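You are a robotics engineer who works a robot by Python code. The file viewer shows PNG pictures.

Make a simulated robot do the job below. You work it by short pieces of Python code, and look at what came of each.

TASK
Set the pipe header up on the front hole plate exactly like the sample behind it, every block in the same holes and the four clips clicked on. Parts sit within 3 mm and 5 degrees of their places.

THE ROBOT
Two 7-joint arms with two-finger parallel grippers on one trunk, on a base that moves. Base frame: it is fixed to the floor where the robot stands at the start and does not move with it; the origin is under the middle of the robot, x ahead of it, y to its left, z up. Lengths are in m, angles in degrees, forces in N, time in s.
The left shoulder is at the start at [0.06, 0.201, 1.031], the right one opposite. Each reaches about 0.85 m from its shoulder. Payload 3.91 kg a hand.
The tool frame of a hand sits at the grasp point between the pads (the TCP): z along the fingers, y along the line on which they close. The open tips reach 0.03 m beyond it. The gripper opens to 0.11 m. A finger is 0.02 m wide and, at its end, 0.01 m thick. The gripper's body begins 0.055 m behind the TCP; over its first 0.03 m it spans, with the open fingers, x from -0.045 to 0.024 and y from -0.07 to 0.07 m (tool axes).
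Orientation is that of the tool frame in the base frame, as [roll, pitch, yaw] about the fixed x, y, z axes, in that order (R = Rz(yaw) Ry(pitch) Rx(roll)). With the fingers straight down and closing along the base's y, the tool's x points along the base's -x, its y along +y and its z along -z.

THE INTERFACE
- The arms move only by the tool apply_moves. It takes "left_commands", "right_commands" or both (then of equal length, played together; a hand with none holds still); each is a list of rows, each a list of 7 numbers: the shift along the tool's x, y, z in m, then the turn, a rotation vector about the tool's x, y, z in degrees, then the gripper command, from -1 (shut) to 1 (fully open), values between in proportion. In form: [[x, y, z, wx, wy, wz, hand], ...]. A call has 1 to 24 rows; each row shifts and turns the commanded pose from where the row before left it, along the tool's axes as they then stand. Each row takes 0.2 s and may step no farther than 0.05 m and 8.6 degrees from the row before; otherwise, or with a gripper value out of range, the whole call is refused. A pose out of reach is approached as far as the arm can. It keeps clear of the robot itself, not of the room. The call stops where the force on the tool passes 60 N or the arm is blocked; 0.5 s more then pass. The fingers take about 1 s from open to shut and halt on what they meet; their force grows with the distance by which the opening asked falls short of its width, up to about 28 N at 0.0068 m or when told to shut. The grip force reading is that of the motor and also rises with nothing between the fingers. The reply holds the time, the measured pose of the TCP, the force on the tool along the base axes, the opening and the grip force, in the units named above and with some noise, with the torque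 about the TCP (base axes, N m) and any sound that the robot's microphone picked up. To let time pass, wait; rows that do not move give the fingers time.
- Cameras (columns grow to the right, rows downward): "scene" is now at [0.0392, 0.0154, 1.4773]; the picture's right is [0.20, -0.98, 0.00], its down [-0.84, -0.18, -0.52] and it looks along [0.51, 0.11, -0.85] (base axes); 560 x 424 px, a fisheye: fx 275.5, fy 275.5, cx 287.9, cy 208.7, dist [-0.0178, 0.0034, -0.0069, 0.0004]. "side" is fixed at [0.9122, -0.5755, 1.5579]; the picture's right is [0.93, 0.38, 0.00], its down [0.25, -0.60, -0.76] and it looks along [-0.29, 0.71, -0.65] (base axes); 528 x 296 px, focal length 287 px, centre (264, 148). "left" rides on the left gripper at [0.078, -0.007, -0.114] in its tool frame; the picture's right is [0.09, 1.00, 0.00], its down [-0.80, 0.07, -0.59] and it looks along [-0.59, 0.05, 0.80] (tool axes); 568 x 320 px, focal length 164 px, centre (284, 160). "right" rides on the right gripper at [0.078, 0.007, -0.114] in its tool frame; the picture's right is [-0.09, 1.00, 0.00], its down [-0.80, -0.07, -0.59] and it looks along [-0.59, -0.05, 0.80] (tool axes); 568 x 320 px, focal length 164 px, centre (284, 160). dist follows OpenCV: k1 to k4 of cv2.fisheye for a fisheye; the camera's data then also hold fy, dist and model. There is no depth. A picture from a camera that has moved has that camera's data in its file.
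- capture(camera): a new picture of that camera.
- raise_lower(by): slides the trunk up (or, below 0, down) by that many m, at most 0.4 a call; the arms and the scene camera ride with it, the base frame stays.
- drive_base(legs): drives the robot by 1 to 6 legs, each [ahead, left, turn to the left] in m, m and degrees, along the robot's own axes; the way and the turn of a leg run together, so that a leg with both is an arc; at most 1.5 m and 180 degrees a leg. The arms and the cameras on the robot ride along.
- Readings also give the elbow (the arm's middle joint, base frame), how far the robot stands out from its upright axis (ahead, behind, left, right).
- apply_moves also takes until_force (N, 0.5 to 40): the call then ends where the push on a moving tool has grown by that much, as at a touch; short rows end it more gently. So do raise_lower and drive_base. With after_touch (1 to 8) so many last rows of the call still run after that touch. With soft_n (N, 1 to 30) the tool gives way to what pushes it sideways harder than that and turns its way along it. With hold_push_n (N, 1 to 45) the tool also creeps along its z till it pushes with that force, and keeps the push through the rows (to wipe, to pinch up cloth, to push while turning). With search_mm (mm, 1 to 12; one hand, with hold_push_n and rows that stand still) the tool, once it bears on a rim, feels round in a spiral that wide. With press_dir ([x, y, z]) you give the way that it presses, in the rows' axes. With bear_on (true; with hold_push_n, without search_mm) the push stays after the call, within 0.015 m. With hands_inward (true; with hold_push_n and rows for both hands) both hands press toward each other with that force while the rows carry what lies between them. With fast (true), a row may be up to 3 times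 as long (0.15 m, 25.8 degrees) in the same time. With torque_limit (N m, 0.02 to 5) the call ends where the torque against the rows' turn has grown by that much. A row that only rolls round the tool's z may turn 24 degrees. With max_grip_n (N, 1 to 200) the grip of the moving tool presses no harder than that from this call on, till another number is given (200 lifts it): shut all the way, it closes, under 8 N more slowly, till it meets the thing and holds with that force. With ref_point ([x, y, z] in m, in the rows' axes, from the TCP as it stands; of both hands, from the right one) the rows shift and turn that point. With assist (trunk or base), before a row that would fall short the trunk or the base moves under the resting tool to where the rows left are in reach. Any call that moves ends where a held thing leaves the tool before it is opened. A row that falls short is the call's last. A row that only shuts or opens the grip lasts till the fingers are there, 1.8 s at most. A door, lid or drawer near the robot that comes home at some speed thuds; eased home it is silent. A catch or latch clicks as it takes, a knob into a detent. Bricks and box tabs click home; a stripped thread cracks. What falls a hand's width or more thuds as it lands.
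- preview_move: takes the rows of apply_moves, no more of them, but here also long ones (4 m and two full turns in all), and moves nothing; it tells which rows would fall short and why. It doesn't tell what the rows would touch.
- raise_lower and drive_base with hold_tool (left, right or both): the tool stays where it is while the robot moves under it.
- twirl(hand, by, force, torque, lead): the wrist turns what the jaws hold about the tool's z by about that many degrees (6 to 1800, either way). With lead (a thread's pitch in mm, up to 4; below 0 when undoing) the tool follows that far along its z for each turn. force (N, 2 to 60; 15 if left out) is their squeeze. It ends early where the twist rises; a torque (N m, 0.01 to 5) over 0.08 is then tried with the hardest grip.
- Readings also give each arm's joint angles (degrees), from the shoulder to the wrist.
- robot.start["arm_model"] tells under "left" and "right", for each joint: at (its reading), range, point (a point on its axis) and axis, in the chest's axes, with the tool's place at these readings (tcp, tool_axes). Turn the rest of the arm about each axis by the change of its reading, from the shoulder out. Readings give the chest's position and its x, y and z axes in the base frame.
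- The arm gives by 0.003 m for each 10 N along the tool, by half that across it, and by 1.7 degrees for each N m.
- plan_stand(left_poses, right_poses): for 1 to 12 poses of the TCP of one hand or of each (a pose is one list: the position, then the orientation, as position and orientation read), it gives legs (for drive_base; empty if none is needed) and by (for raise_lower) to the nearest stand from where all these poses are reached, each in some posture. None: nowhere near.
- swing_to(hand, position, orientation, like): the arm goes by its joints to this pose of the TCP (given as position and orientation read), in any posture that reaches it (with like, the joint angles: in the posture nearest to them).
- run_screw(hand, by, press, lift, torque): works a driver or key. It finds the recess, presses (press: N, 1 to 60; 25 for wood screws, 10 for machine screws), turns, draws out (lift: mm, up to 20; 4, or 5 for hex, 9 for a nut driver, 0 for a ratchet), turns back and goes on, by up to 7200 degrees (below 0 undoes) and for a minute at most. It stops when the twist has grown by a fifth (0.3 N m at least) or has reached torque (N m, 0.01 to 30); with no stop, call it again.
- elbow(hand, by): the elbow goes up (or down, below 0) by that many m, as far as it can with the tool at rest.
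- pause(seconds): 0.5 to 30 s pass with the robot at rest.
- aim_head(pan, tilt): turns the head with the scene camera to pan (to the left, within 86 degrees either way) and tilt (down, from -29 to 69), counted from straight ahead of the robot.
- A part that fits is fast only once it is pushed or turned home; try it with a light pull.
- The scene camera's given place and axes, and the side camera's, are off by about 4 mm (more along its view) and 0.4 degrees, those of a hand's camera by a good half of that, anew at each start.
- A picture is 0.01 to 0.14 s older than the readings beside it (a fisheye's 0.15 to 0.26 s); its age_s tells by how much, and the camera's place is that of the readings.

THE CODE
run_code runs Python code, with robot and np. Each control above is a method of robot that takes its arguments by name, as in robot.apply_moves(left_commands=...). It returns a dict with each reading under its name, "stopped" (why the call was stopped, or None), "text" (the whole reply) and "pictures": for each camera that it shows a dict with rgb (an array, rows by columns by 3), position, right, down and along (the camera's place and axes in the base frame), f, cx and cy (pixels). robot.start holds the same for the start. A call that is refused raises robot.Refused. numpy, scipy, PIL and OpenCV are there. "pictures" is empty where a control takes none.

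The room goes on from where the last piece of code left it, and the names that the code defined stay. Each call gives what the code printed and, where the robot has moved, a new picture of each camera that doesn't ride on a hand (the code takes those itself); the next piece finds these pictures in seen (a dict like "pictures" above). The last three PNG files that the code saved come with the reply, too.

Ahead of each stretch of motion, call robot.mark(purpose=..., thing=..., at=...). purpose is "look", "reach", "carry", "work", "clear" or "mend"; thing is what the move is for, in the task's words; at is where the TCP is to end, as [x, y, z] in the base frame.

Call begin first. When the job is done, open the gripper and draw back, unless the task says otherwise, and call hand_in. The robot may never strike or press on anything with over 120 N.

Request:
begin()

```text
The code runs in /workdir/runs/start0.
time: 0.0
left_position: [0.336, 0.3841, 1.1474]
left_orientation: [179.9, 0.1, -180.0]
left_ft_force: [0.3, -0.4, 0.9]
left_moment: [0.02, 0.01, 0.02]
left_gripper_width: 0.1101
left_grasp_force: 0.0
left_joint angles: [6.8, -5.0, -5.0, 89.6, -20.0, 91.0, -12.9]
left_elbow: [0.0301, 0.3138, 1.3471]
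right_position: [0.3729, 0.0587, 1.1068]
right_orientation: [-179.9, 0.0, 179.9]
right_ft_force: [0.3, 0.4, -0.5]
right_moment: [0.0, -0.04, 0.02]
right_gripper_width: 0.1103
right_grasp_force: 0.1
right_joint angles: [-27.8, 33.4, 30.4, 81.3, -27.2, 87.5, 62.0]
right_elbow: [0.2228, -0.2162, 1.3234]
trunk travel left (down, up): [-0.475, 0.115]
robot x, y, heading: [0.0003, -0.0009, -0.1]
stands out: [0.423, 0.287, 0.454, 0.295]
chest position: [0.0015, 0.0011, 1.0303]
chest axes: [[1.0, 0.0, -0.0013], [0.0, 1.0, -0.0009], [0.0013, 0.0009, 1.0]]
head pan, tilt: [11.8, 58.7]
at 0 s; pictures: scene, side
```

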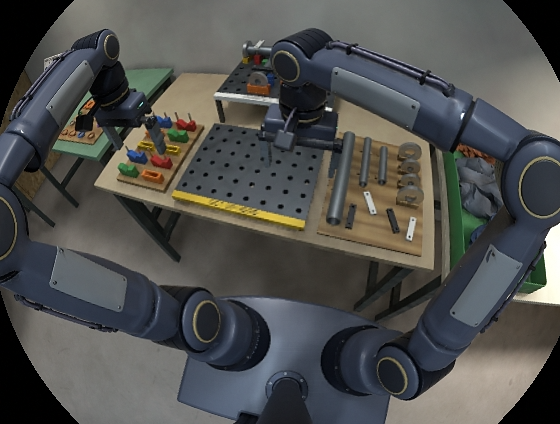

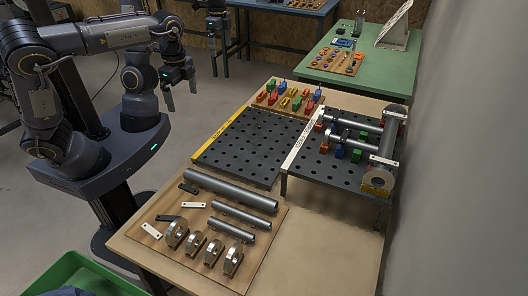

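```python
from PIL import Image
import cv2, pickle, os
print(robot.start.keys())
print(robot.start['arm_model'])
def save(img,name,s=1):
    im=Image.fromarray(np.asarray(img).astype(np.uint8))
    if s!=1: im=im.resize((int(im.width*s),int(im.height*s)),Image.LANCZOS)
    im.save(name)
P={}
for c in ['scene','side','left','right']:
    r=robot.capture(camera=c)
    P[c]=r['pictures'][c]
    print(c,{k:v for k,v in P[c].items() if k!='rgb'})
save(P['side']['rgb'],'side.png',3)
save(P['left']['rgb'],'left.png',3)
save(P['right']['rgb'],'right.png',3)
print(os.getcwd())
```

```text
dict_keys(['stopped', 'text', 'time', 'left_position', 'left_orientation', 'left_ft_force', 'left_moment', 'left_gripper_width', 'left_grasp_force', 'left_joint angles', 'left_elbow', 'right_position', 'right_orientation', 'right_ft_force', 'right_moment', 'right_gripper_width', 'right_grasp_force', 'right_joint angles', 'right_elbow', 'trunk travel left (down, up)', 'robot x, y, heading', 'stands out', 'chest position', 'chest axes', 'head pan, tilt', 'pictures', 'arm_model'])
{'left': {'at': [6.76, -4.96, -5.01, 89.59, -20.05, 90.99, -12.9], 'range': [[-129.0, 129.0], [-84.0, 118.0], [-147.0, 147.0], [2.0, 152.0], [-164.0, 164.0], [-115.0, 115.0], [-172.0, 172.0]], 'point': [[0.0589, 0.1454, -0.1508], [0.0587, 0.2005, 0.0005], [0.0498, 0.2341, 0.0957], [0.0293, 0.3124, 0.318], [0.1266, 0.3347, 0.32], [0.3333, 0.382, 0.324], [0.3335, 0.3821, 0.254]], 'axis': [[-0.0012, 0.3421, 0.9397], [-0.1173, 0.9331, -0.3398], [0.087, -0.3312, -0.9395], [-0.2032, 0.9174, -0.3422], [-0.9746, -0.2231, -0.0192], [-0.2231, 0.9748, 0.0006], [-0.0018, -0.001, 1.0]], 'slides': [False, False, False, False, False, False, False], 'tcp': [0.3337, 0.3822, 0.119], 'tool_axes': [[-1.0, 0.0001, -0.0018], [0.0001, 1.0, 0.001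], [0.0018, 0.001, -1.0]]}, 'right': {'at': [-27.8, 33.4, 30.43, 81.34, -27.23, 87.45, 62.04], 'range': [[-129.0, 129.0], [-84.0, 118.0], [-147.0, 147.0], [2.0, 152.0], [-164.0, 164.0], [-115.0, 115.0], [-172.0, 172.0]], 'point': [[0.0589, -0.147, -0.151], [0.0587, -0.2023, 0.0001], [0.1079, -0.207, 0.0886], [0.2229, -0.2178, 0.2951], [0.2697, -0.1298, 0.2909], [0.3693, 0.0573, 0.2819], [0.3695, 0.0574, 0.2119]], 'axis': [[0.0012, 0.3437, -0.9391], [-0.4667, 0.8307, 0.3035], [0.4859, -0.0459, 0.8729], [-0.7768, 0.4352, 0.4553], [0.4694, 0.882, -0.0424], [-0.8828, 0.4697, -0.0021], [0.0028, 0.0009, -1.0]], 'slides': [False, False, False, False, False, False, False], 'tcp': [0.3699, 0.0575, 0.0769], 'tool_axes': [[-1.0, 0.001, -0.0028], [0.001, 1.0, 0.0009], [0.0028, 0.0009, -1.0]]}}
scene {'position': array([0.0392, 0.0154, 1.4773]), 'right': array([ 2.049e-01, -9.788e-01,  6.000e-04]), 'down': array([-0.8368, -0.1755, -0.5186]), 'along': array([ 0.5077,  0.1057, -0.855 ]), 'f': 275.5, 'cx': 287.9, 'cy': 208.7, 'fy': 275.5, 'dist': array([-0.0178,  0.0034, -0.0069,  0.0004]), 'model': 'fisheye', 'age_s': 0.228}
side {'position': array([ 0.9122, -0.5755,  1.5579]), 'right': array([0.9253, 0.3792, 0.    ]), 'down': array([ 0.2453, -0.5987, -0.7625]), 'along': array([-0.2891,  0.7056, -0.647 ]), 'f': 286.6, 'cx': 264.0, 'cy': 148.0, 'age_s': 0.086}
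left {'position': array([0.2584, 0.3772, 1.263 ]), 'right': array([-0.0871,  0.9962, -0.0017]), 'down': array([0.8014, 0.0711, 0.5939]), 'along': array([ 0.5917,  0.0505, -0.8045]), 'f': 164.1, 'cx': 284.0, 'cy': 160.0, 'age_s': 0.048}
right {'position': array([0.2962, 0.0661, 1.2207]), 'right': array([ 0.0899,  0.9959, -0.0015]), 'down': array([ 0.8003, -0.0713,  0.5954]), 'along': array([ 0.5929, -0.0547, -0.8034]), 'f': 164.1, 'cx': 284.0, 'cy': 160.0, 'age_s': 0.023}
/workdir/runs/start0
at 0 s; pictures: side.png, left.png, right.png
```

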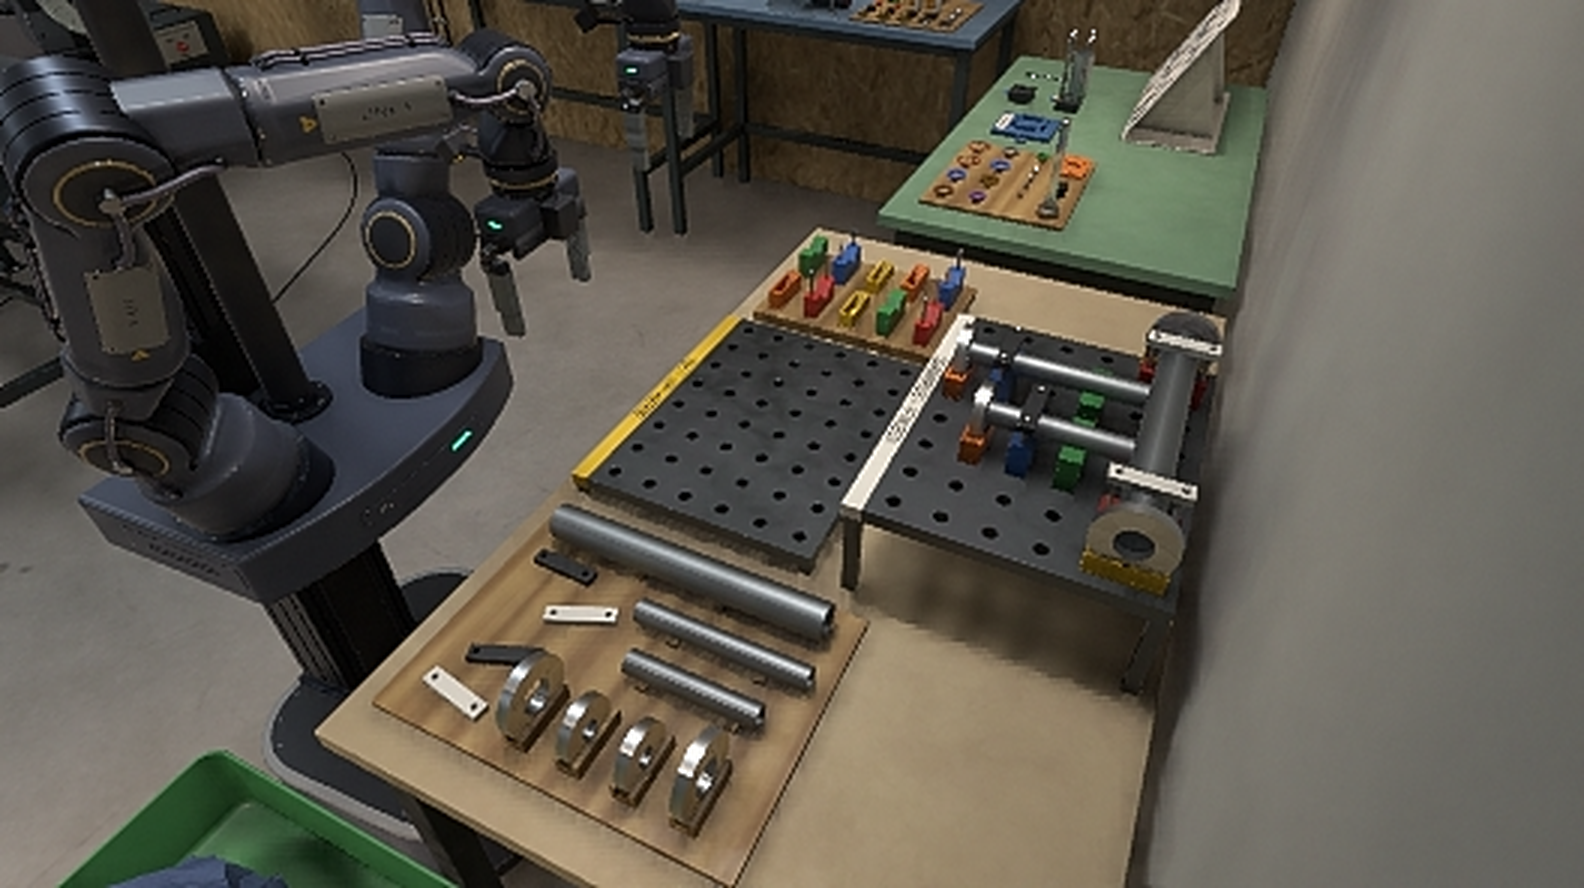

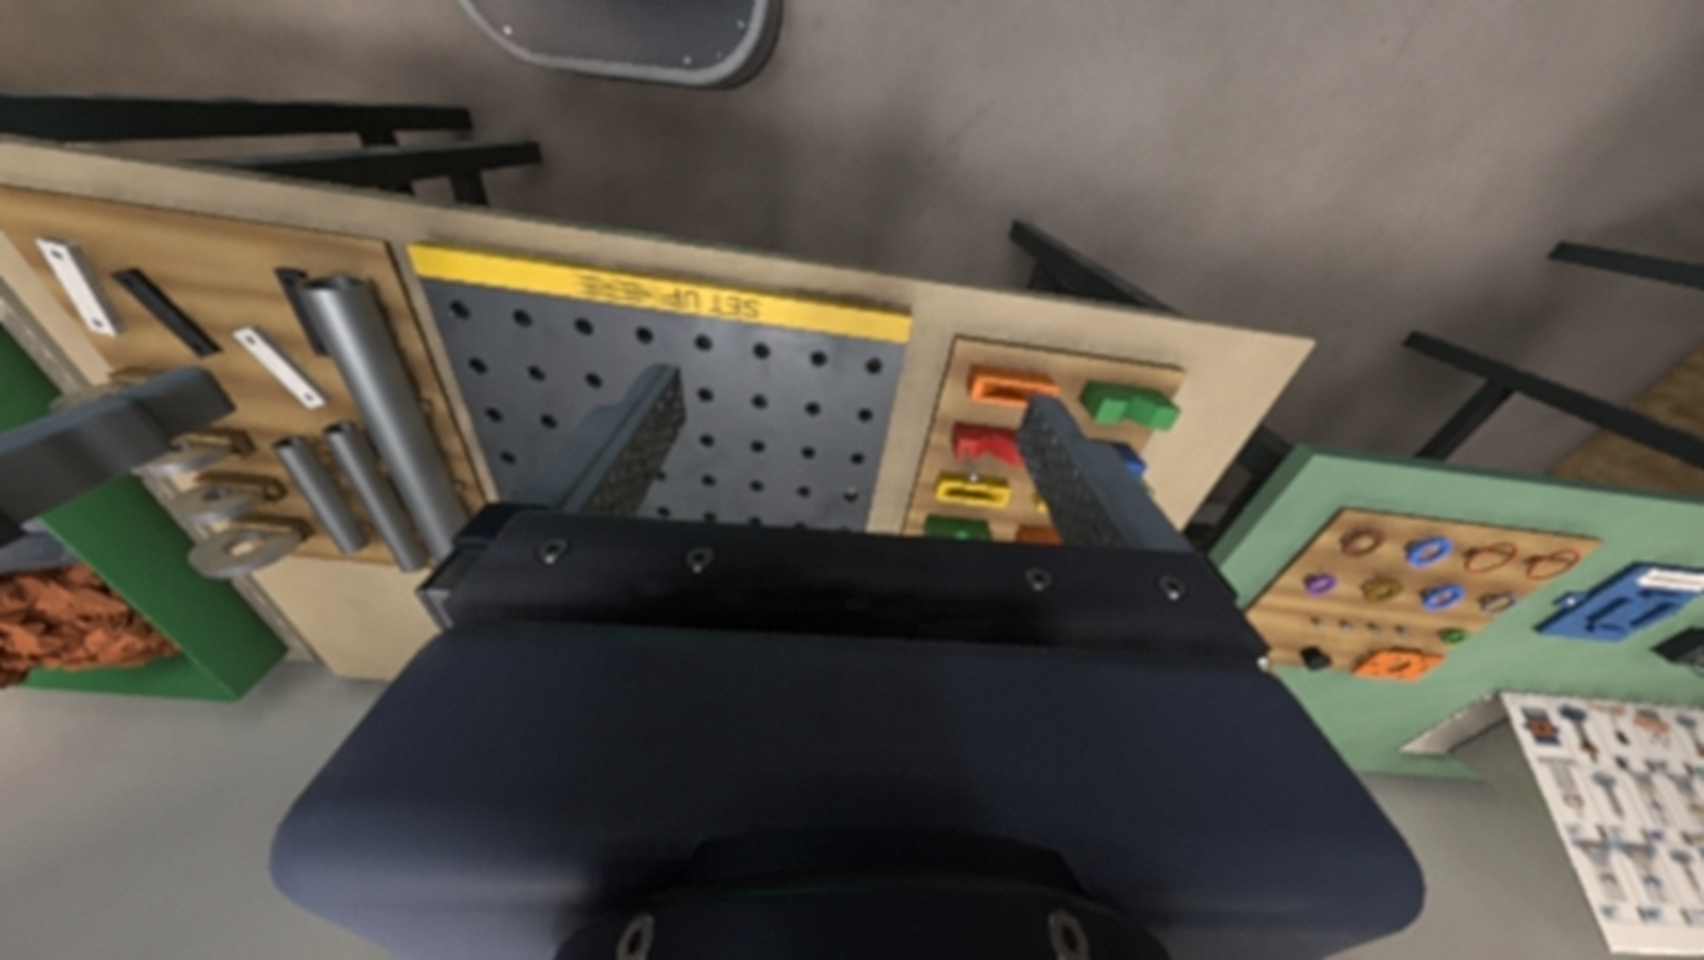

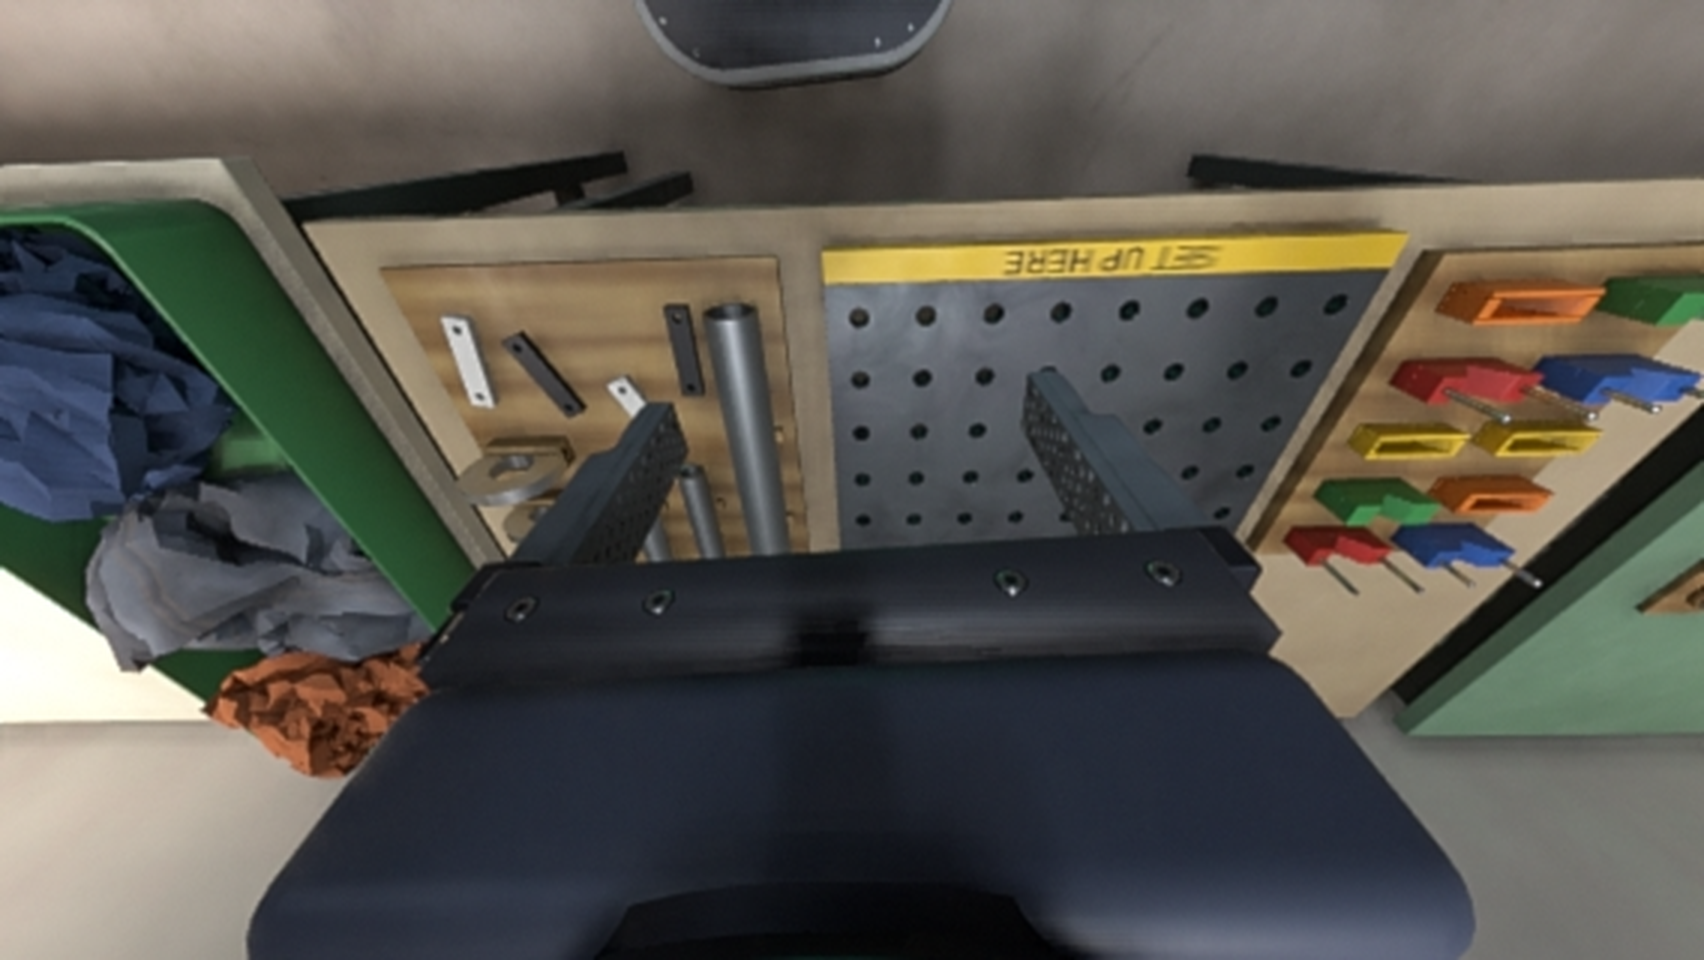

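```python
def cap(c,n=1):
    ims=[]
    for i in range(n):
        p=robot.capture(camera=c)['pictures'][c]
        ims.append(p['rgb'].astype(float))
    p=dict(p); p['rgb']=np.clip(np.mean(ims,0),0,255)
    return p
def crop(p,x0,y0,x1,y1,name,s=8,gamma=1.0,grid=0):
    a=p['rgb'][y0:y1,x0:x1].astype(np.float32)
    a=cv2.resize(a,None,fx=s,fy=s,interpolation=cv2.INTER_CUBIC)
    a=np.clip(a,0,255)
    a=(255*(a/255)**gamma).astype(np.uint8).copy()
    if grid:
        for x in range((x0//grid+1)*grid,x1,grid):
            X=int((x-x0+0.5)*s); cv2.line(a,(X,0),(X,8),(255,255,0),1); cv2.putText(a,str(x),(X-12,22),cv2.FONT_HERSHEY_SIMPLEX,0.4,(255,255,0),1)
        for y in range((y0//grid+1)*grid,y1,grid):
            Y=int((y-y0+0.5)*s); cv2.line(a,(0,Y),(8,Y),(255,255,0),1); cv2.putText(a,str(y),(10,Y+4),cv2.FONT_HERSHEY_SIMPLEX,0.4,(255,255,0),1)
    Image.fromarray(a).save(name)
P0={c:cap(c,6) for c in ['scene','side','left','right']}
pickle.dump(P0,open('P0.pkl','wb'))
crop(P0['side'],270,90,420,215,'a.png',10,0.8,10)
crop(P0['scene'],90,30,350,240,'b.png',6,0.8,10)
crop(P0['scene'],300,110,450,270,'c.png',7,0.8,10)
```

```text
at 0 s; pictures: a.png, b.png, c.png
```

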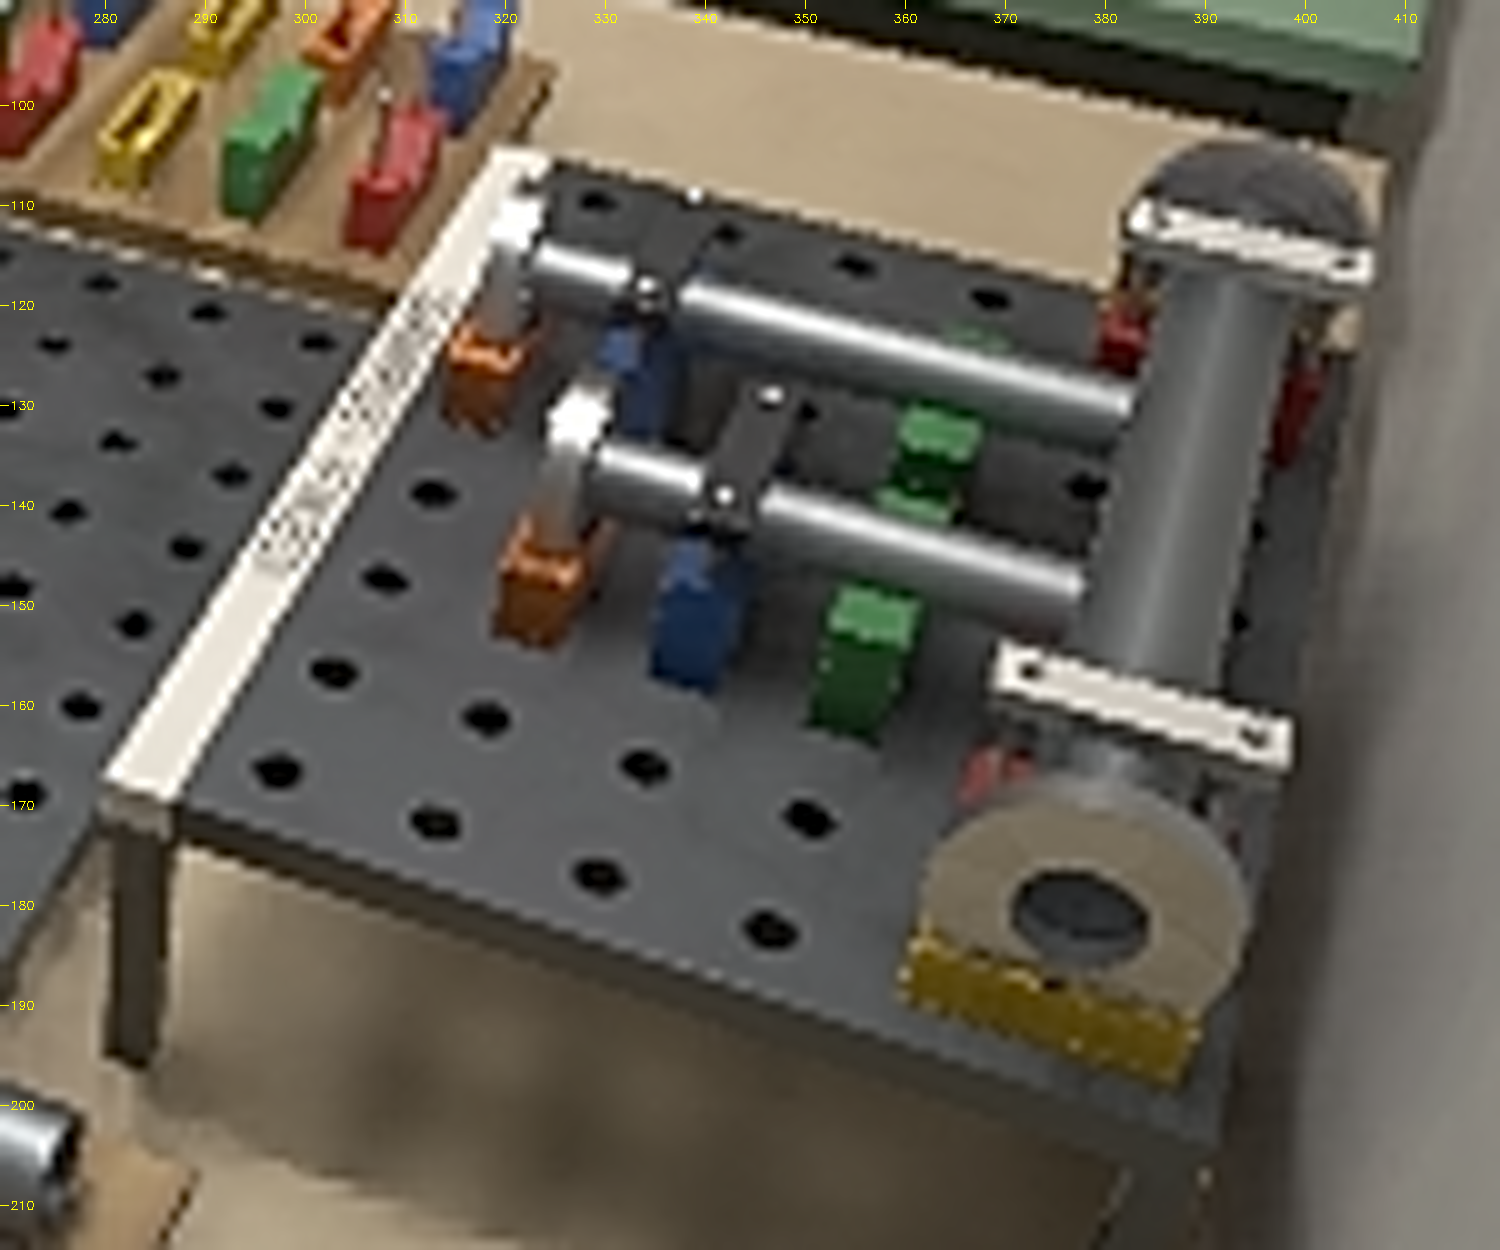

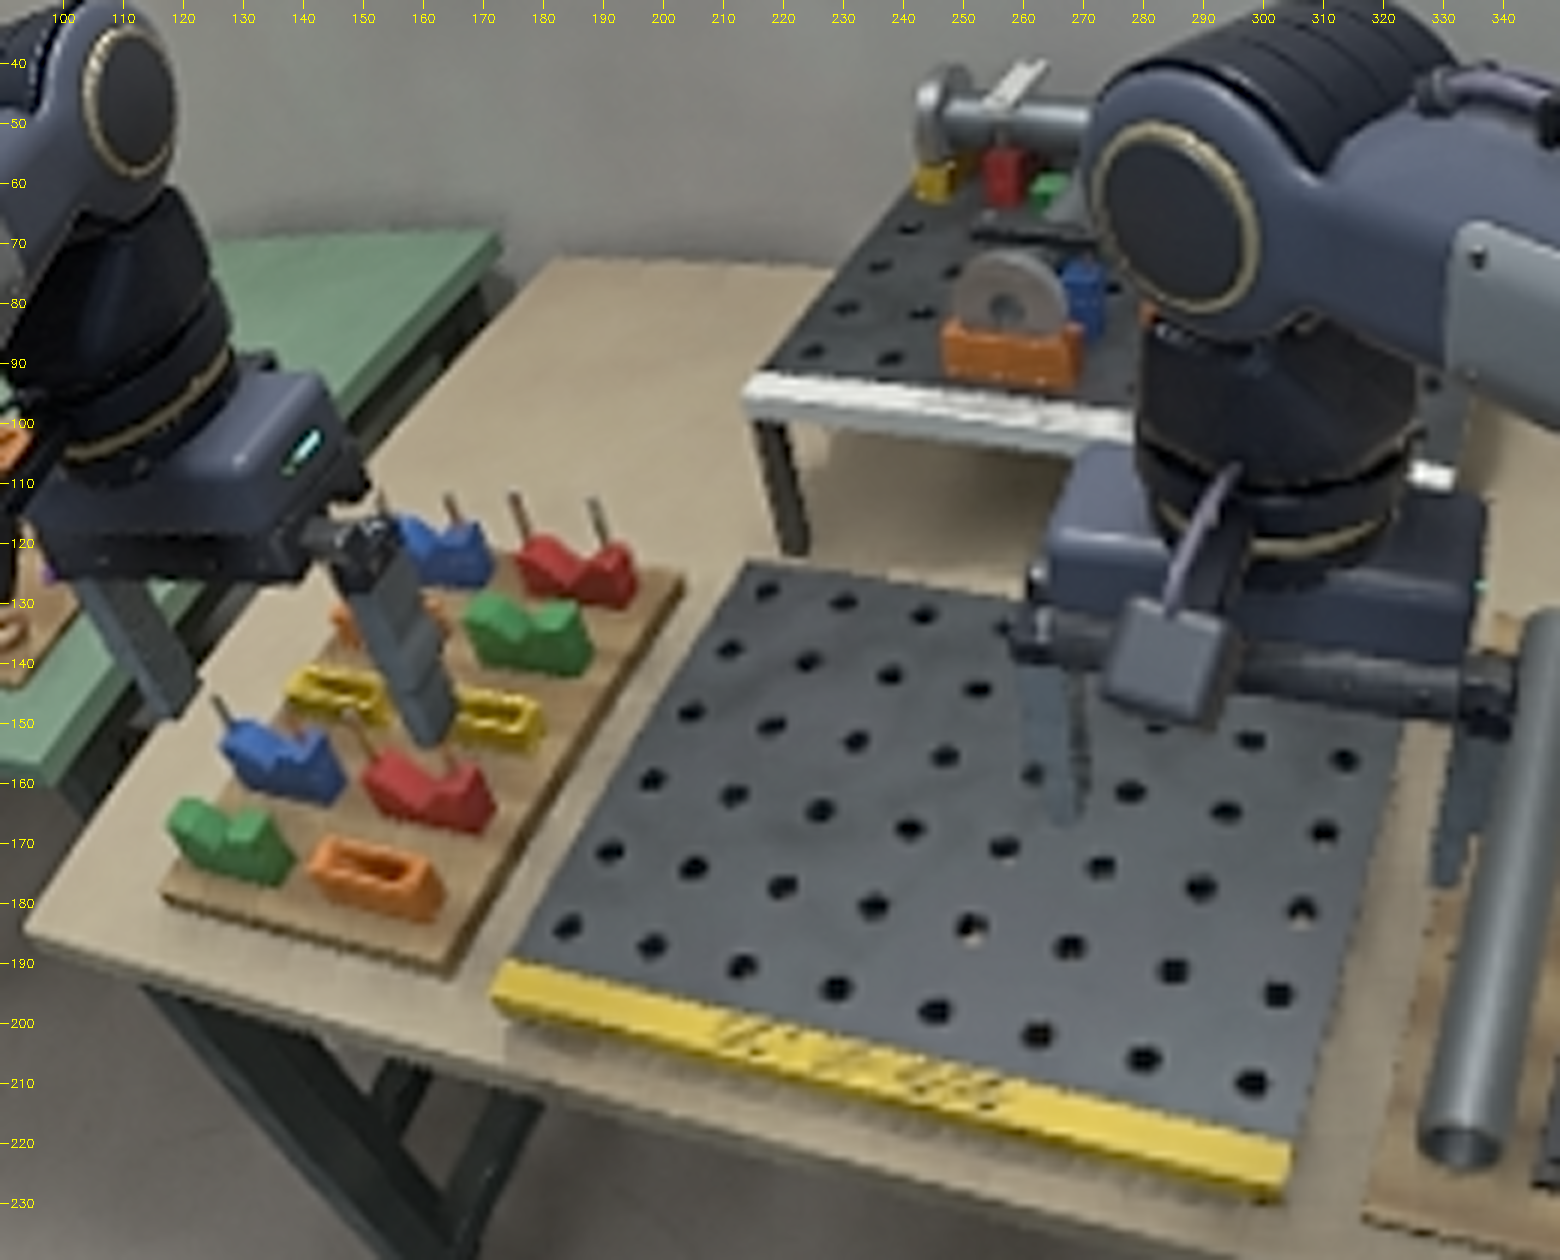

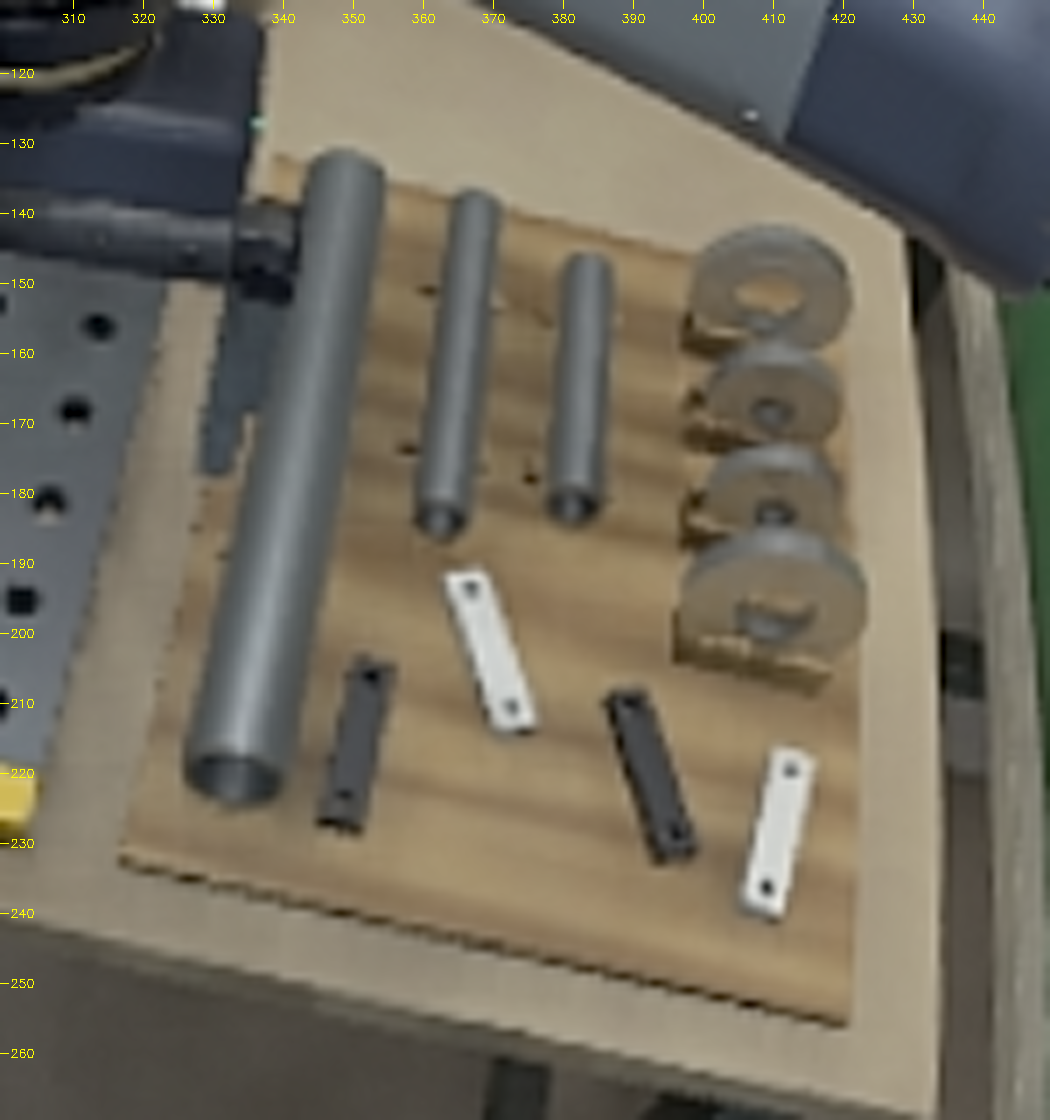

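```python
from scipy.spatial.transform import Rotation as Rot
from scipy.optimize import least_squares
def camR(p):
    R=np.array([p['right'],p['down'],p['along']],float).T
    U,_,Vt=np.linalg.svd(R); return U@Vt
def proj(p,X):
    X=np.atleast_2d(np.array(X,float)); R=camR(p)
    c=(X-p['position'])@R
    if p.get('model')=='fisheye':
        r=np.hypot(c[:,0],c[:,1]); th=np.arctan2(r,c[:,2]); k=p['dist']
        td=th*(1+k[0]*th**2+k[1]*th**4+k[2]*th**6+k[3]*th**8)
        s=td/np.maximum(r,1e-9)
        return np.c_[p['cx']+p['f']*c[:,0]*s,p['cy']+p['fy']*c[:,1]*s]
    return np.c_[p['cx']+p['f']*c[:,0]/c[:,2],p['cy']+p['f']*c[:,1]/c[:,2]]
def ray(p,uv):
    u,v=uv; R=camR(p)
    x=(u-p['cx'])/p['f']; y=(v-p['cy'])/p.get('fy',p['f'])
    if p.get('model')=='fisheye':
        td=np.hypot(x,y); th=td; k=p['dist']
        for i in range(20): th=td/(1+k[0]*th**2+k[1]*th**4+k[2]*th**6+k[3]*th**8)
        d=np.array([x/td*np.sin(th),y/td*np.sin(th),np.cos(th)])
    else:
        d=np.array([x,y,1.]); d/=np.linalg.norm(d)
    return R@d
def onz(p,uv,z):
    d=ray(p,uv); return p['position']+d*(z-p['position'][2])/d[2]
def tri(obs):
    A=np.zeros((3,3)); b=np.zeros(3)
    for p,uv in obs:
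        d=ray(p,uv); M=np.eye(3)-np.outer(d,d); A+=M; b+=M@p['position']
    X=np.linalg.solve(A,b)
    return X,[np.round(proj(p,X)[0]-uv,1) for p,uv in obs]
# corner holes: front-right, front-left
def sc(X,Y): return (90+X/6-.5,30+Y/6-.5)
def c3(X,Y): return (X/3-.5,Y/3-.5)
fr=[(P0['scene'],sc(1252,1082)),(P0['side'],c3(615,471)),(P0['left'],c3(459,310)),(P0['right'],c3(859,317))]
fl=[(P0['scene'],sc(567,926)),(P0['side'],c3(747,330)),(P0['left'],c3(873,365)),(P0['right'],c3(1336,303))]
br=[(P0['scene'],sc(1345,759)),(P0['side'],c3(835,482))]
for o in (fr,fl): print(tri(o))
print(tri([(P0['scene'],sc(766,591)),(P0['side'],c3(905,364))]))
```

```text
(array([0.4139093 , 0.06304189, 0.8536778 ]), [array([ 1. , -0.6]), array([-0.3,  0.4]), array([-0.4,  0.2]), array([ 1.8, -1. ])])
(array([0.43273918, 0.40955967, 0.85436803]), [array([ 0.9, -0.6]), array([-0.1,  0.5]), array([0.2, 0.7]), array([ 2.5, -1.9])])
(array([0.677924  , 0.40006351, 0.85997499]), [array([-1. , -1.4]), array([-0.8,  1.2])])
at 0 s; pictures: none, as the robot has not moved
```

```python
_proj=proj; _ray=ray
def proj(p,X): return _proj(p,X)-0.5
def ray(p,uv): return _ray(p,(uv[0]+.5,uv[1]+.5))
def gray(p): return p['rgb'].astype(float).mean(2)
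def blob(p,uv,r=4,dark=True,it=3,g=None):
    if g is None: g=gray(p)
    u,v=uv
    H,W=g.shape
    for i in range(it):
        x0,x1,y0,y1=int(round(u))-r-1,int(round(u))+r+2,int(round(v))-r-1,int(round(v))+r+2
        if x0<0 or y0<0 or x1>W or y1>H: return None,0
        w=g[y0:y1,x0:x1]; yy,xx=np.mgrid[y0:y1,x0:x1]
        d=np.hypot(xx-u,yy-v)
        ring=(d>r-0.5)&(d<=r+1); bg=np.median(w[ring]); sd=np.std(w[ring])
        m=(bg-w) if dark else (w-bg)
        pk=m[d<=r].max()
        if pk<=0: return None,0
        m=np.clip((m-0.2*pk)/(0.5*pk),0,1)*(d<=r)
        u=(m*xx).sum()/m.sum(); v=(m*yy).sum()/m.sum()
    return np.array([u,v]),pk/(sd+2)
def Rz(a):
    a=np.radians(a); return np.array([[np.cos(a),-np.sin(a),0],[np.sin(a),np.cos(a),0],[0,0,1]])
# plate frame: origin at front right hole, a = rows to the back, b = columns to the left
def plate_pts(q,pitch=0.05):
    return np.array([q[:3]+Rz(q[3])@np.array([i*pitch,j*pitch,0]) for i in range(6) for j in range(8)])
def adj(p,d):
    q=dict(p); R=camR(p)@Rot.from_rotvec(np.radians(d[3:6])).as_matrix()
    q['position']=p['position']+camR(p)@d[:3]; q['right'],q['down'],q['along']=R.T; return q
q0=np.array([0.4139,0.062,0.854,-3.1])
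def overlay(p,X,name,s=3,box=None,gamma=0.8,lines=None,uv2=None):
    H,W=p['rgb'].shape[:2]
    x0,y0,x1,y1=box or (0,0,W,H)
    x0=max(0,int(x0));y0=max(0,int(y0));x1=min(W,int(x1));y1=min(H,int(y1))
    a=cv2.resize(p['rgb'][y0:y1,x0:x1].astype(np.float32),None,fx=s,fy=s,interpolation=cv2.INTER_CUBIC)
    a=(255*(np.clip(a,0,255)/255)**gamma).astype(np.uint8).copy()
    T=lambda uv:(int(round(((uv[0]-x0+.5)*s-.5)*16)),int(round(((uv[1]-y0+.5)*s-.5)*16)))
    if X is not None and len(X):
        for uv in proj(p,X):
            if abs(uv).max()<3000: cv2.circle(a,T(uv),32,(255,0,255),-1,cv2.LINE_AA,4)
    if uv2 is not None:
        for uv in uv2: cv2.circle(a,T(uv),32,(0,255,0),-1,cv2.LINE_AA,4)
    for L in (lines or []):
        uv=proj(p,L)
        if abs(uv).max()<3000:
            for k in range(len(uv)-1): cv2.line(a,T(uv[k]),T(uv[k+1]),(0,255,255),1,cv2.LINE_AA,4)
    if name: Image.fromarray(a).save(name)
    return a
obs={}
for c in P0:
    p=P0[c]; uv=proj(p,plate_pts(q0)); o=[]
    for k in range(48):
        b,s=blob(p,uv[k],4 if c!='right' else 5)
        if b is not None and s>5 and np.linalg.norm(b-uv[k])<3.5: o.append((k,b))
    obs[c]=o; print(c,len(o))
cams=list(P0)
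def res(x):
    r=[]; X=plate_pts(x[:4],x[4])
    for n,c in enumerate(cams):
        d=x[5+6*n:11+6*n]; p=adj(P0[c],d)
        ks=[k for k,b in obs[c]]; r+=list(((proj(p,X[ks])-np.array([b for k,b in obs[c]]))/0.3).ravel())
        sg=1 if c in('scene','side') else 0.55
        r+=list(d[:3]/(np.array([.003,.003,.005])*sg))+list(d[3:]/(0.3*sg))
    r.append((x[4]-0.05)/0.0001)
    return np.array(r)
s=least_squares(res,np.r_[q0,0.05,np.zeros(24)],loss='soft_l1',x_scale='jac')
print(np.round(s.x[:5],4)); D={c:s.x[5+6*n:11+6*n] for n,c in enumerate(cams)}
for c in cams:
    p=adj(P0[c],D[c]); ks=[k for k,b in obs[c]]
    e=proj(p,plate_pts(s.x[:4],s.x[4])[ks])-np.array([b for k,b in obs[c]])
    print(c,np.round(D[c],4),np.median(np.linalg.norm(e,axis=1)))
PL=s.x[:4].copy()
C0={c:adj(P0[c],D[c]) for c in cams}
overlay(C0['right'],plate_pts(PL),'a.png',6,(250,50,520,200))
overlay(C0['side'],plate_pts(PL),'b.png',8,(180,80,340,200))
```

```text
scene 41
side 37
left 26
right 28
[ 0.4159  0.0616  0.8508 -3.3155  0.05  ]
scene [ 0.0033 -0.0021 -0.0017  0.1312 -0.0537  0.1217] 0.1189187955433641
side [-7.000e-04  1.000e-04 -2.400e-03 -7.750e-02 -8.400e-03 -1.069e-01] 0.0998845520662397
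left [-0.0003  0.0007 -0.0004 -0.0393 -0.0943  0.0703] 0.06330508519456338
right [ 0.0013 -0.0025  0.0008  0.1156  0.0841 -0.1501] 0.06076264035629715
at 0 s; pictures: a.png, b.png
```

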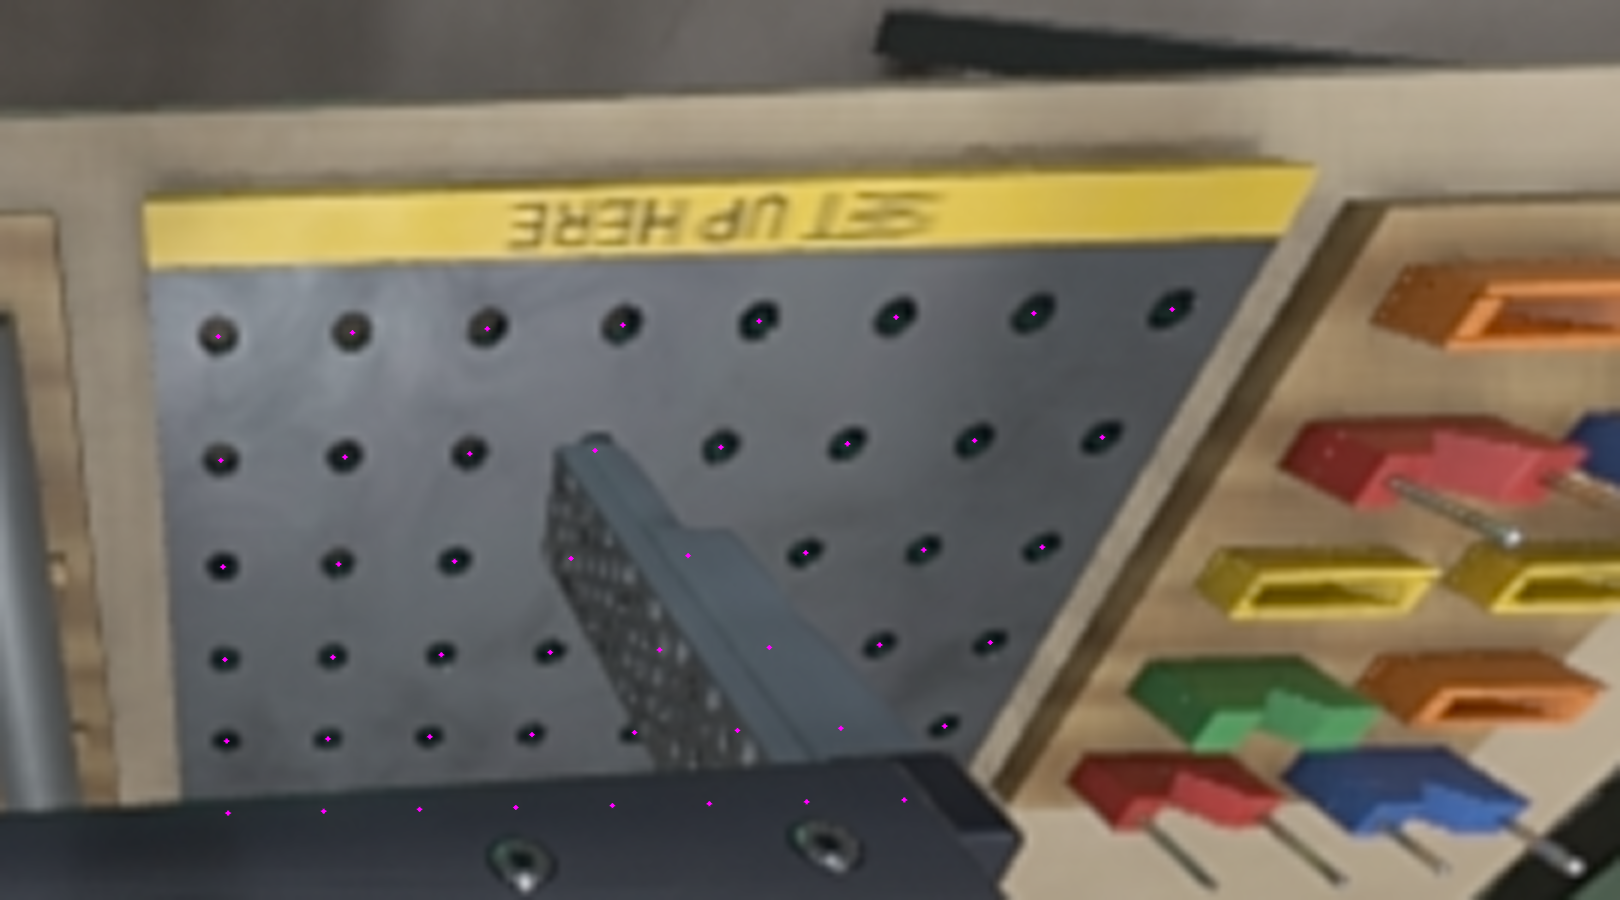

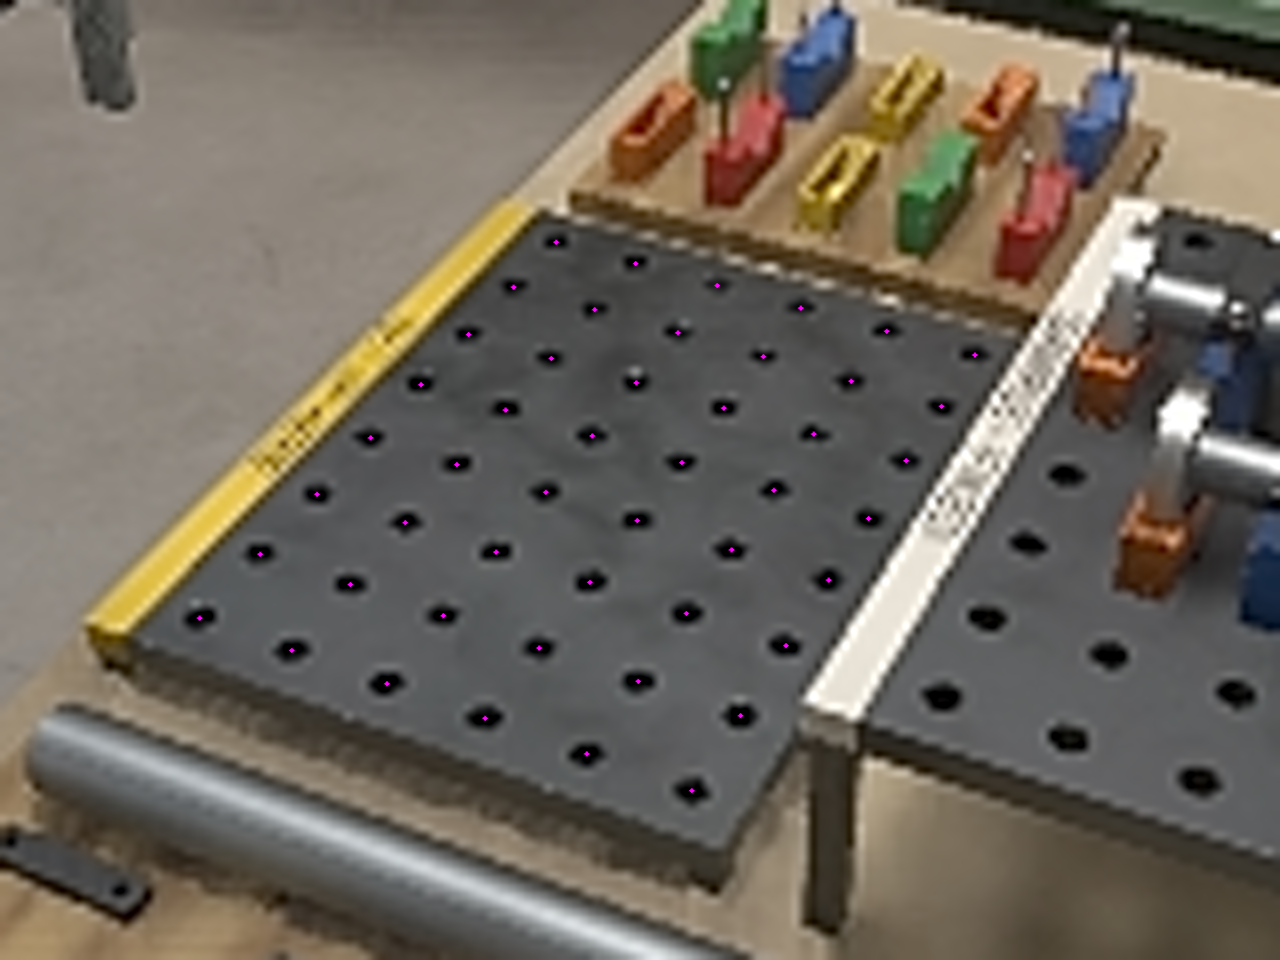

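```python
sm={(0,0):(278,771),(1,0):(436,824),(2,0):(599,876),(3,0):(771,930),(0,1):(334,673),(1,1):(486,719),(2,1):(644,766),(3,1):(809,819),(0,2):(385,579),(0,3):(433,492),(0,7):(595,200),(1,7):(727,233),(2,7):(855,265),(3,7):(990,298)}
so=[(C0['side'],k,blob(P0['side'],(270+v[0]/10-.5,90+v[1]/10-.5),4 if k[1]<4 else 3)[0]) for k,v in sm.items()]
for k,v in {(0,7):(813,351),(1,7):(846,307),(2,7):(879,266),(3,7):(909,228),(0,6):(890,358)}.items():
    so.append((C0['scene'],k,blob(P0['scene'],sc(*v),3)[0]))
def rs(q): return np.concatenate([proj(p,q[:3]+Rz(q[3])@np.array([k[0]*.05,k[1]*.05,0]))[0]-uv for p,k,uv in so])
s=least_squares(rs,[0.75,0.04,0.95,-3],loss='soft_l1',f_scale=0.3,x_scale='jac'); SP=s.x; print(SP,np.round(s.fun,1))
def W(a,b=None,h=None,q=None):
    q=PL if q is None else q
    v=np.array(a,float) if b is None else np.array([a,b,h],float)
    return q[:3]+v@Rz(q[3]).T
def L(X,q=None):
    q=PL if q is None else q
    return (np.array(X,float)-q[:3])@Rz(q[3])
print(L(SP[:3]))
overlay(C0['side'],plate_pts(SP),'a.png',10,(270,90,420,215))
overlay(C0['scene'],plate_pts(SP),'b.png',12,(205,30,345,120))
crop(P0['side'],245,70,335,125,'c.png',16,0.8,10)
```

```text
[ 0.77018051  0.04074899  0.95047864 -3.32205984] [ 0.1 -0.1  0.  -0.1  0.  -0.1  0.  -0.1  0.  -0.2 -0.   0.  -0.1  0.1
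 -0.  -0.1  0.1 -0.   0.  -0.  -0.1  0.6 -0.1  0.2 -0.1  0.1  0.   0.1
  0.   0.1  0.2 -0.  -0.1 -0.   0.  -0.1  0.1  0.1]
[ 0.35492931 -0.00035817  0.09964361]
at 0 s; pictures: a.png, b.png, c.png
```

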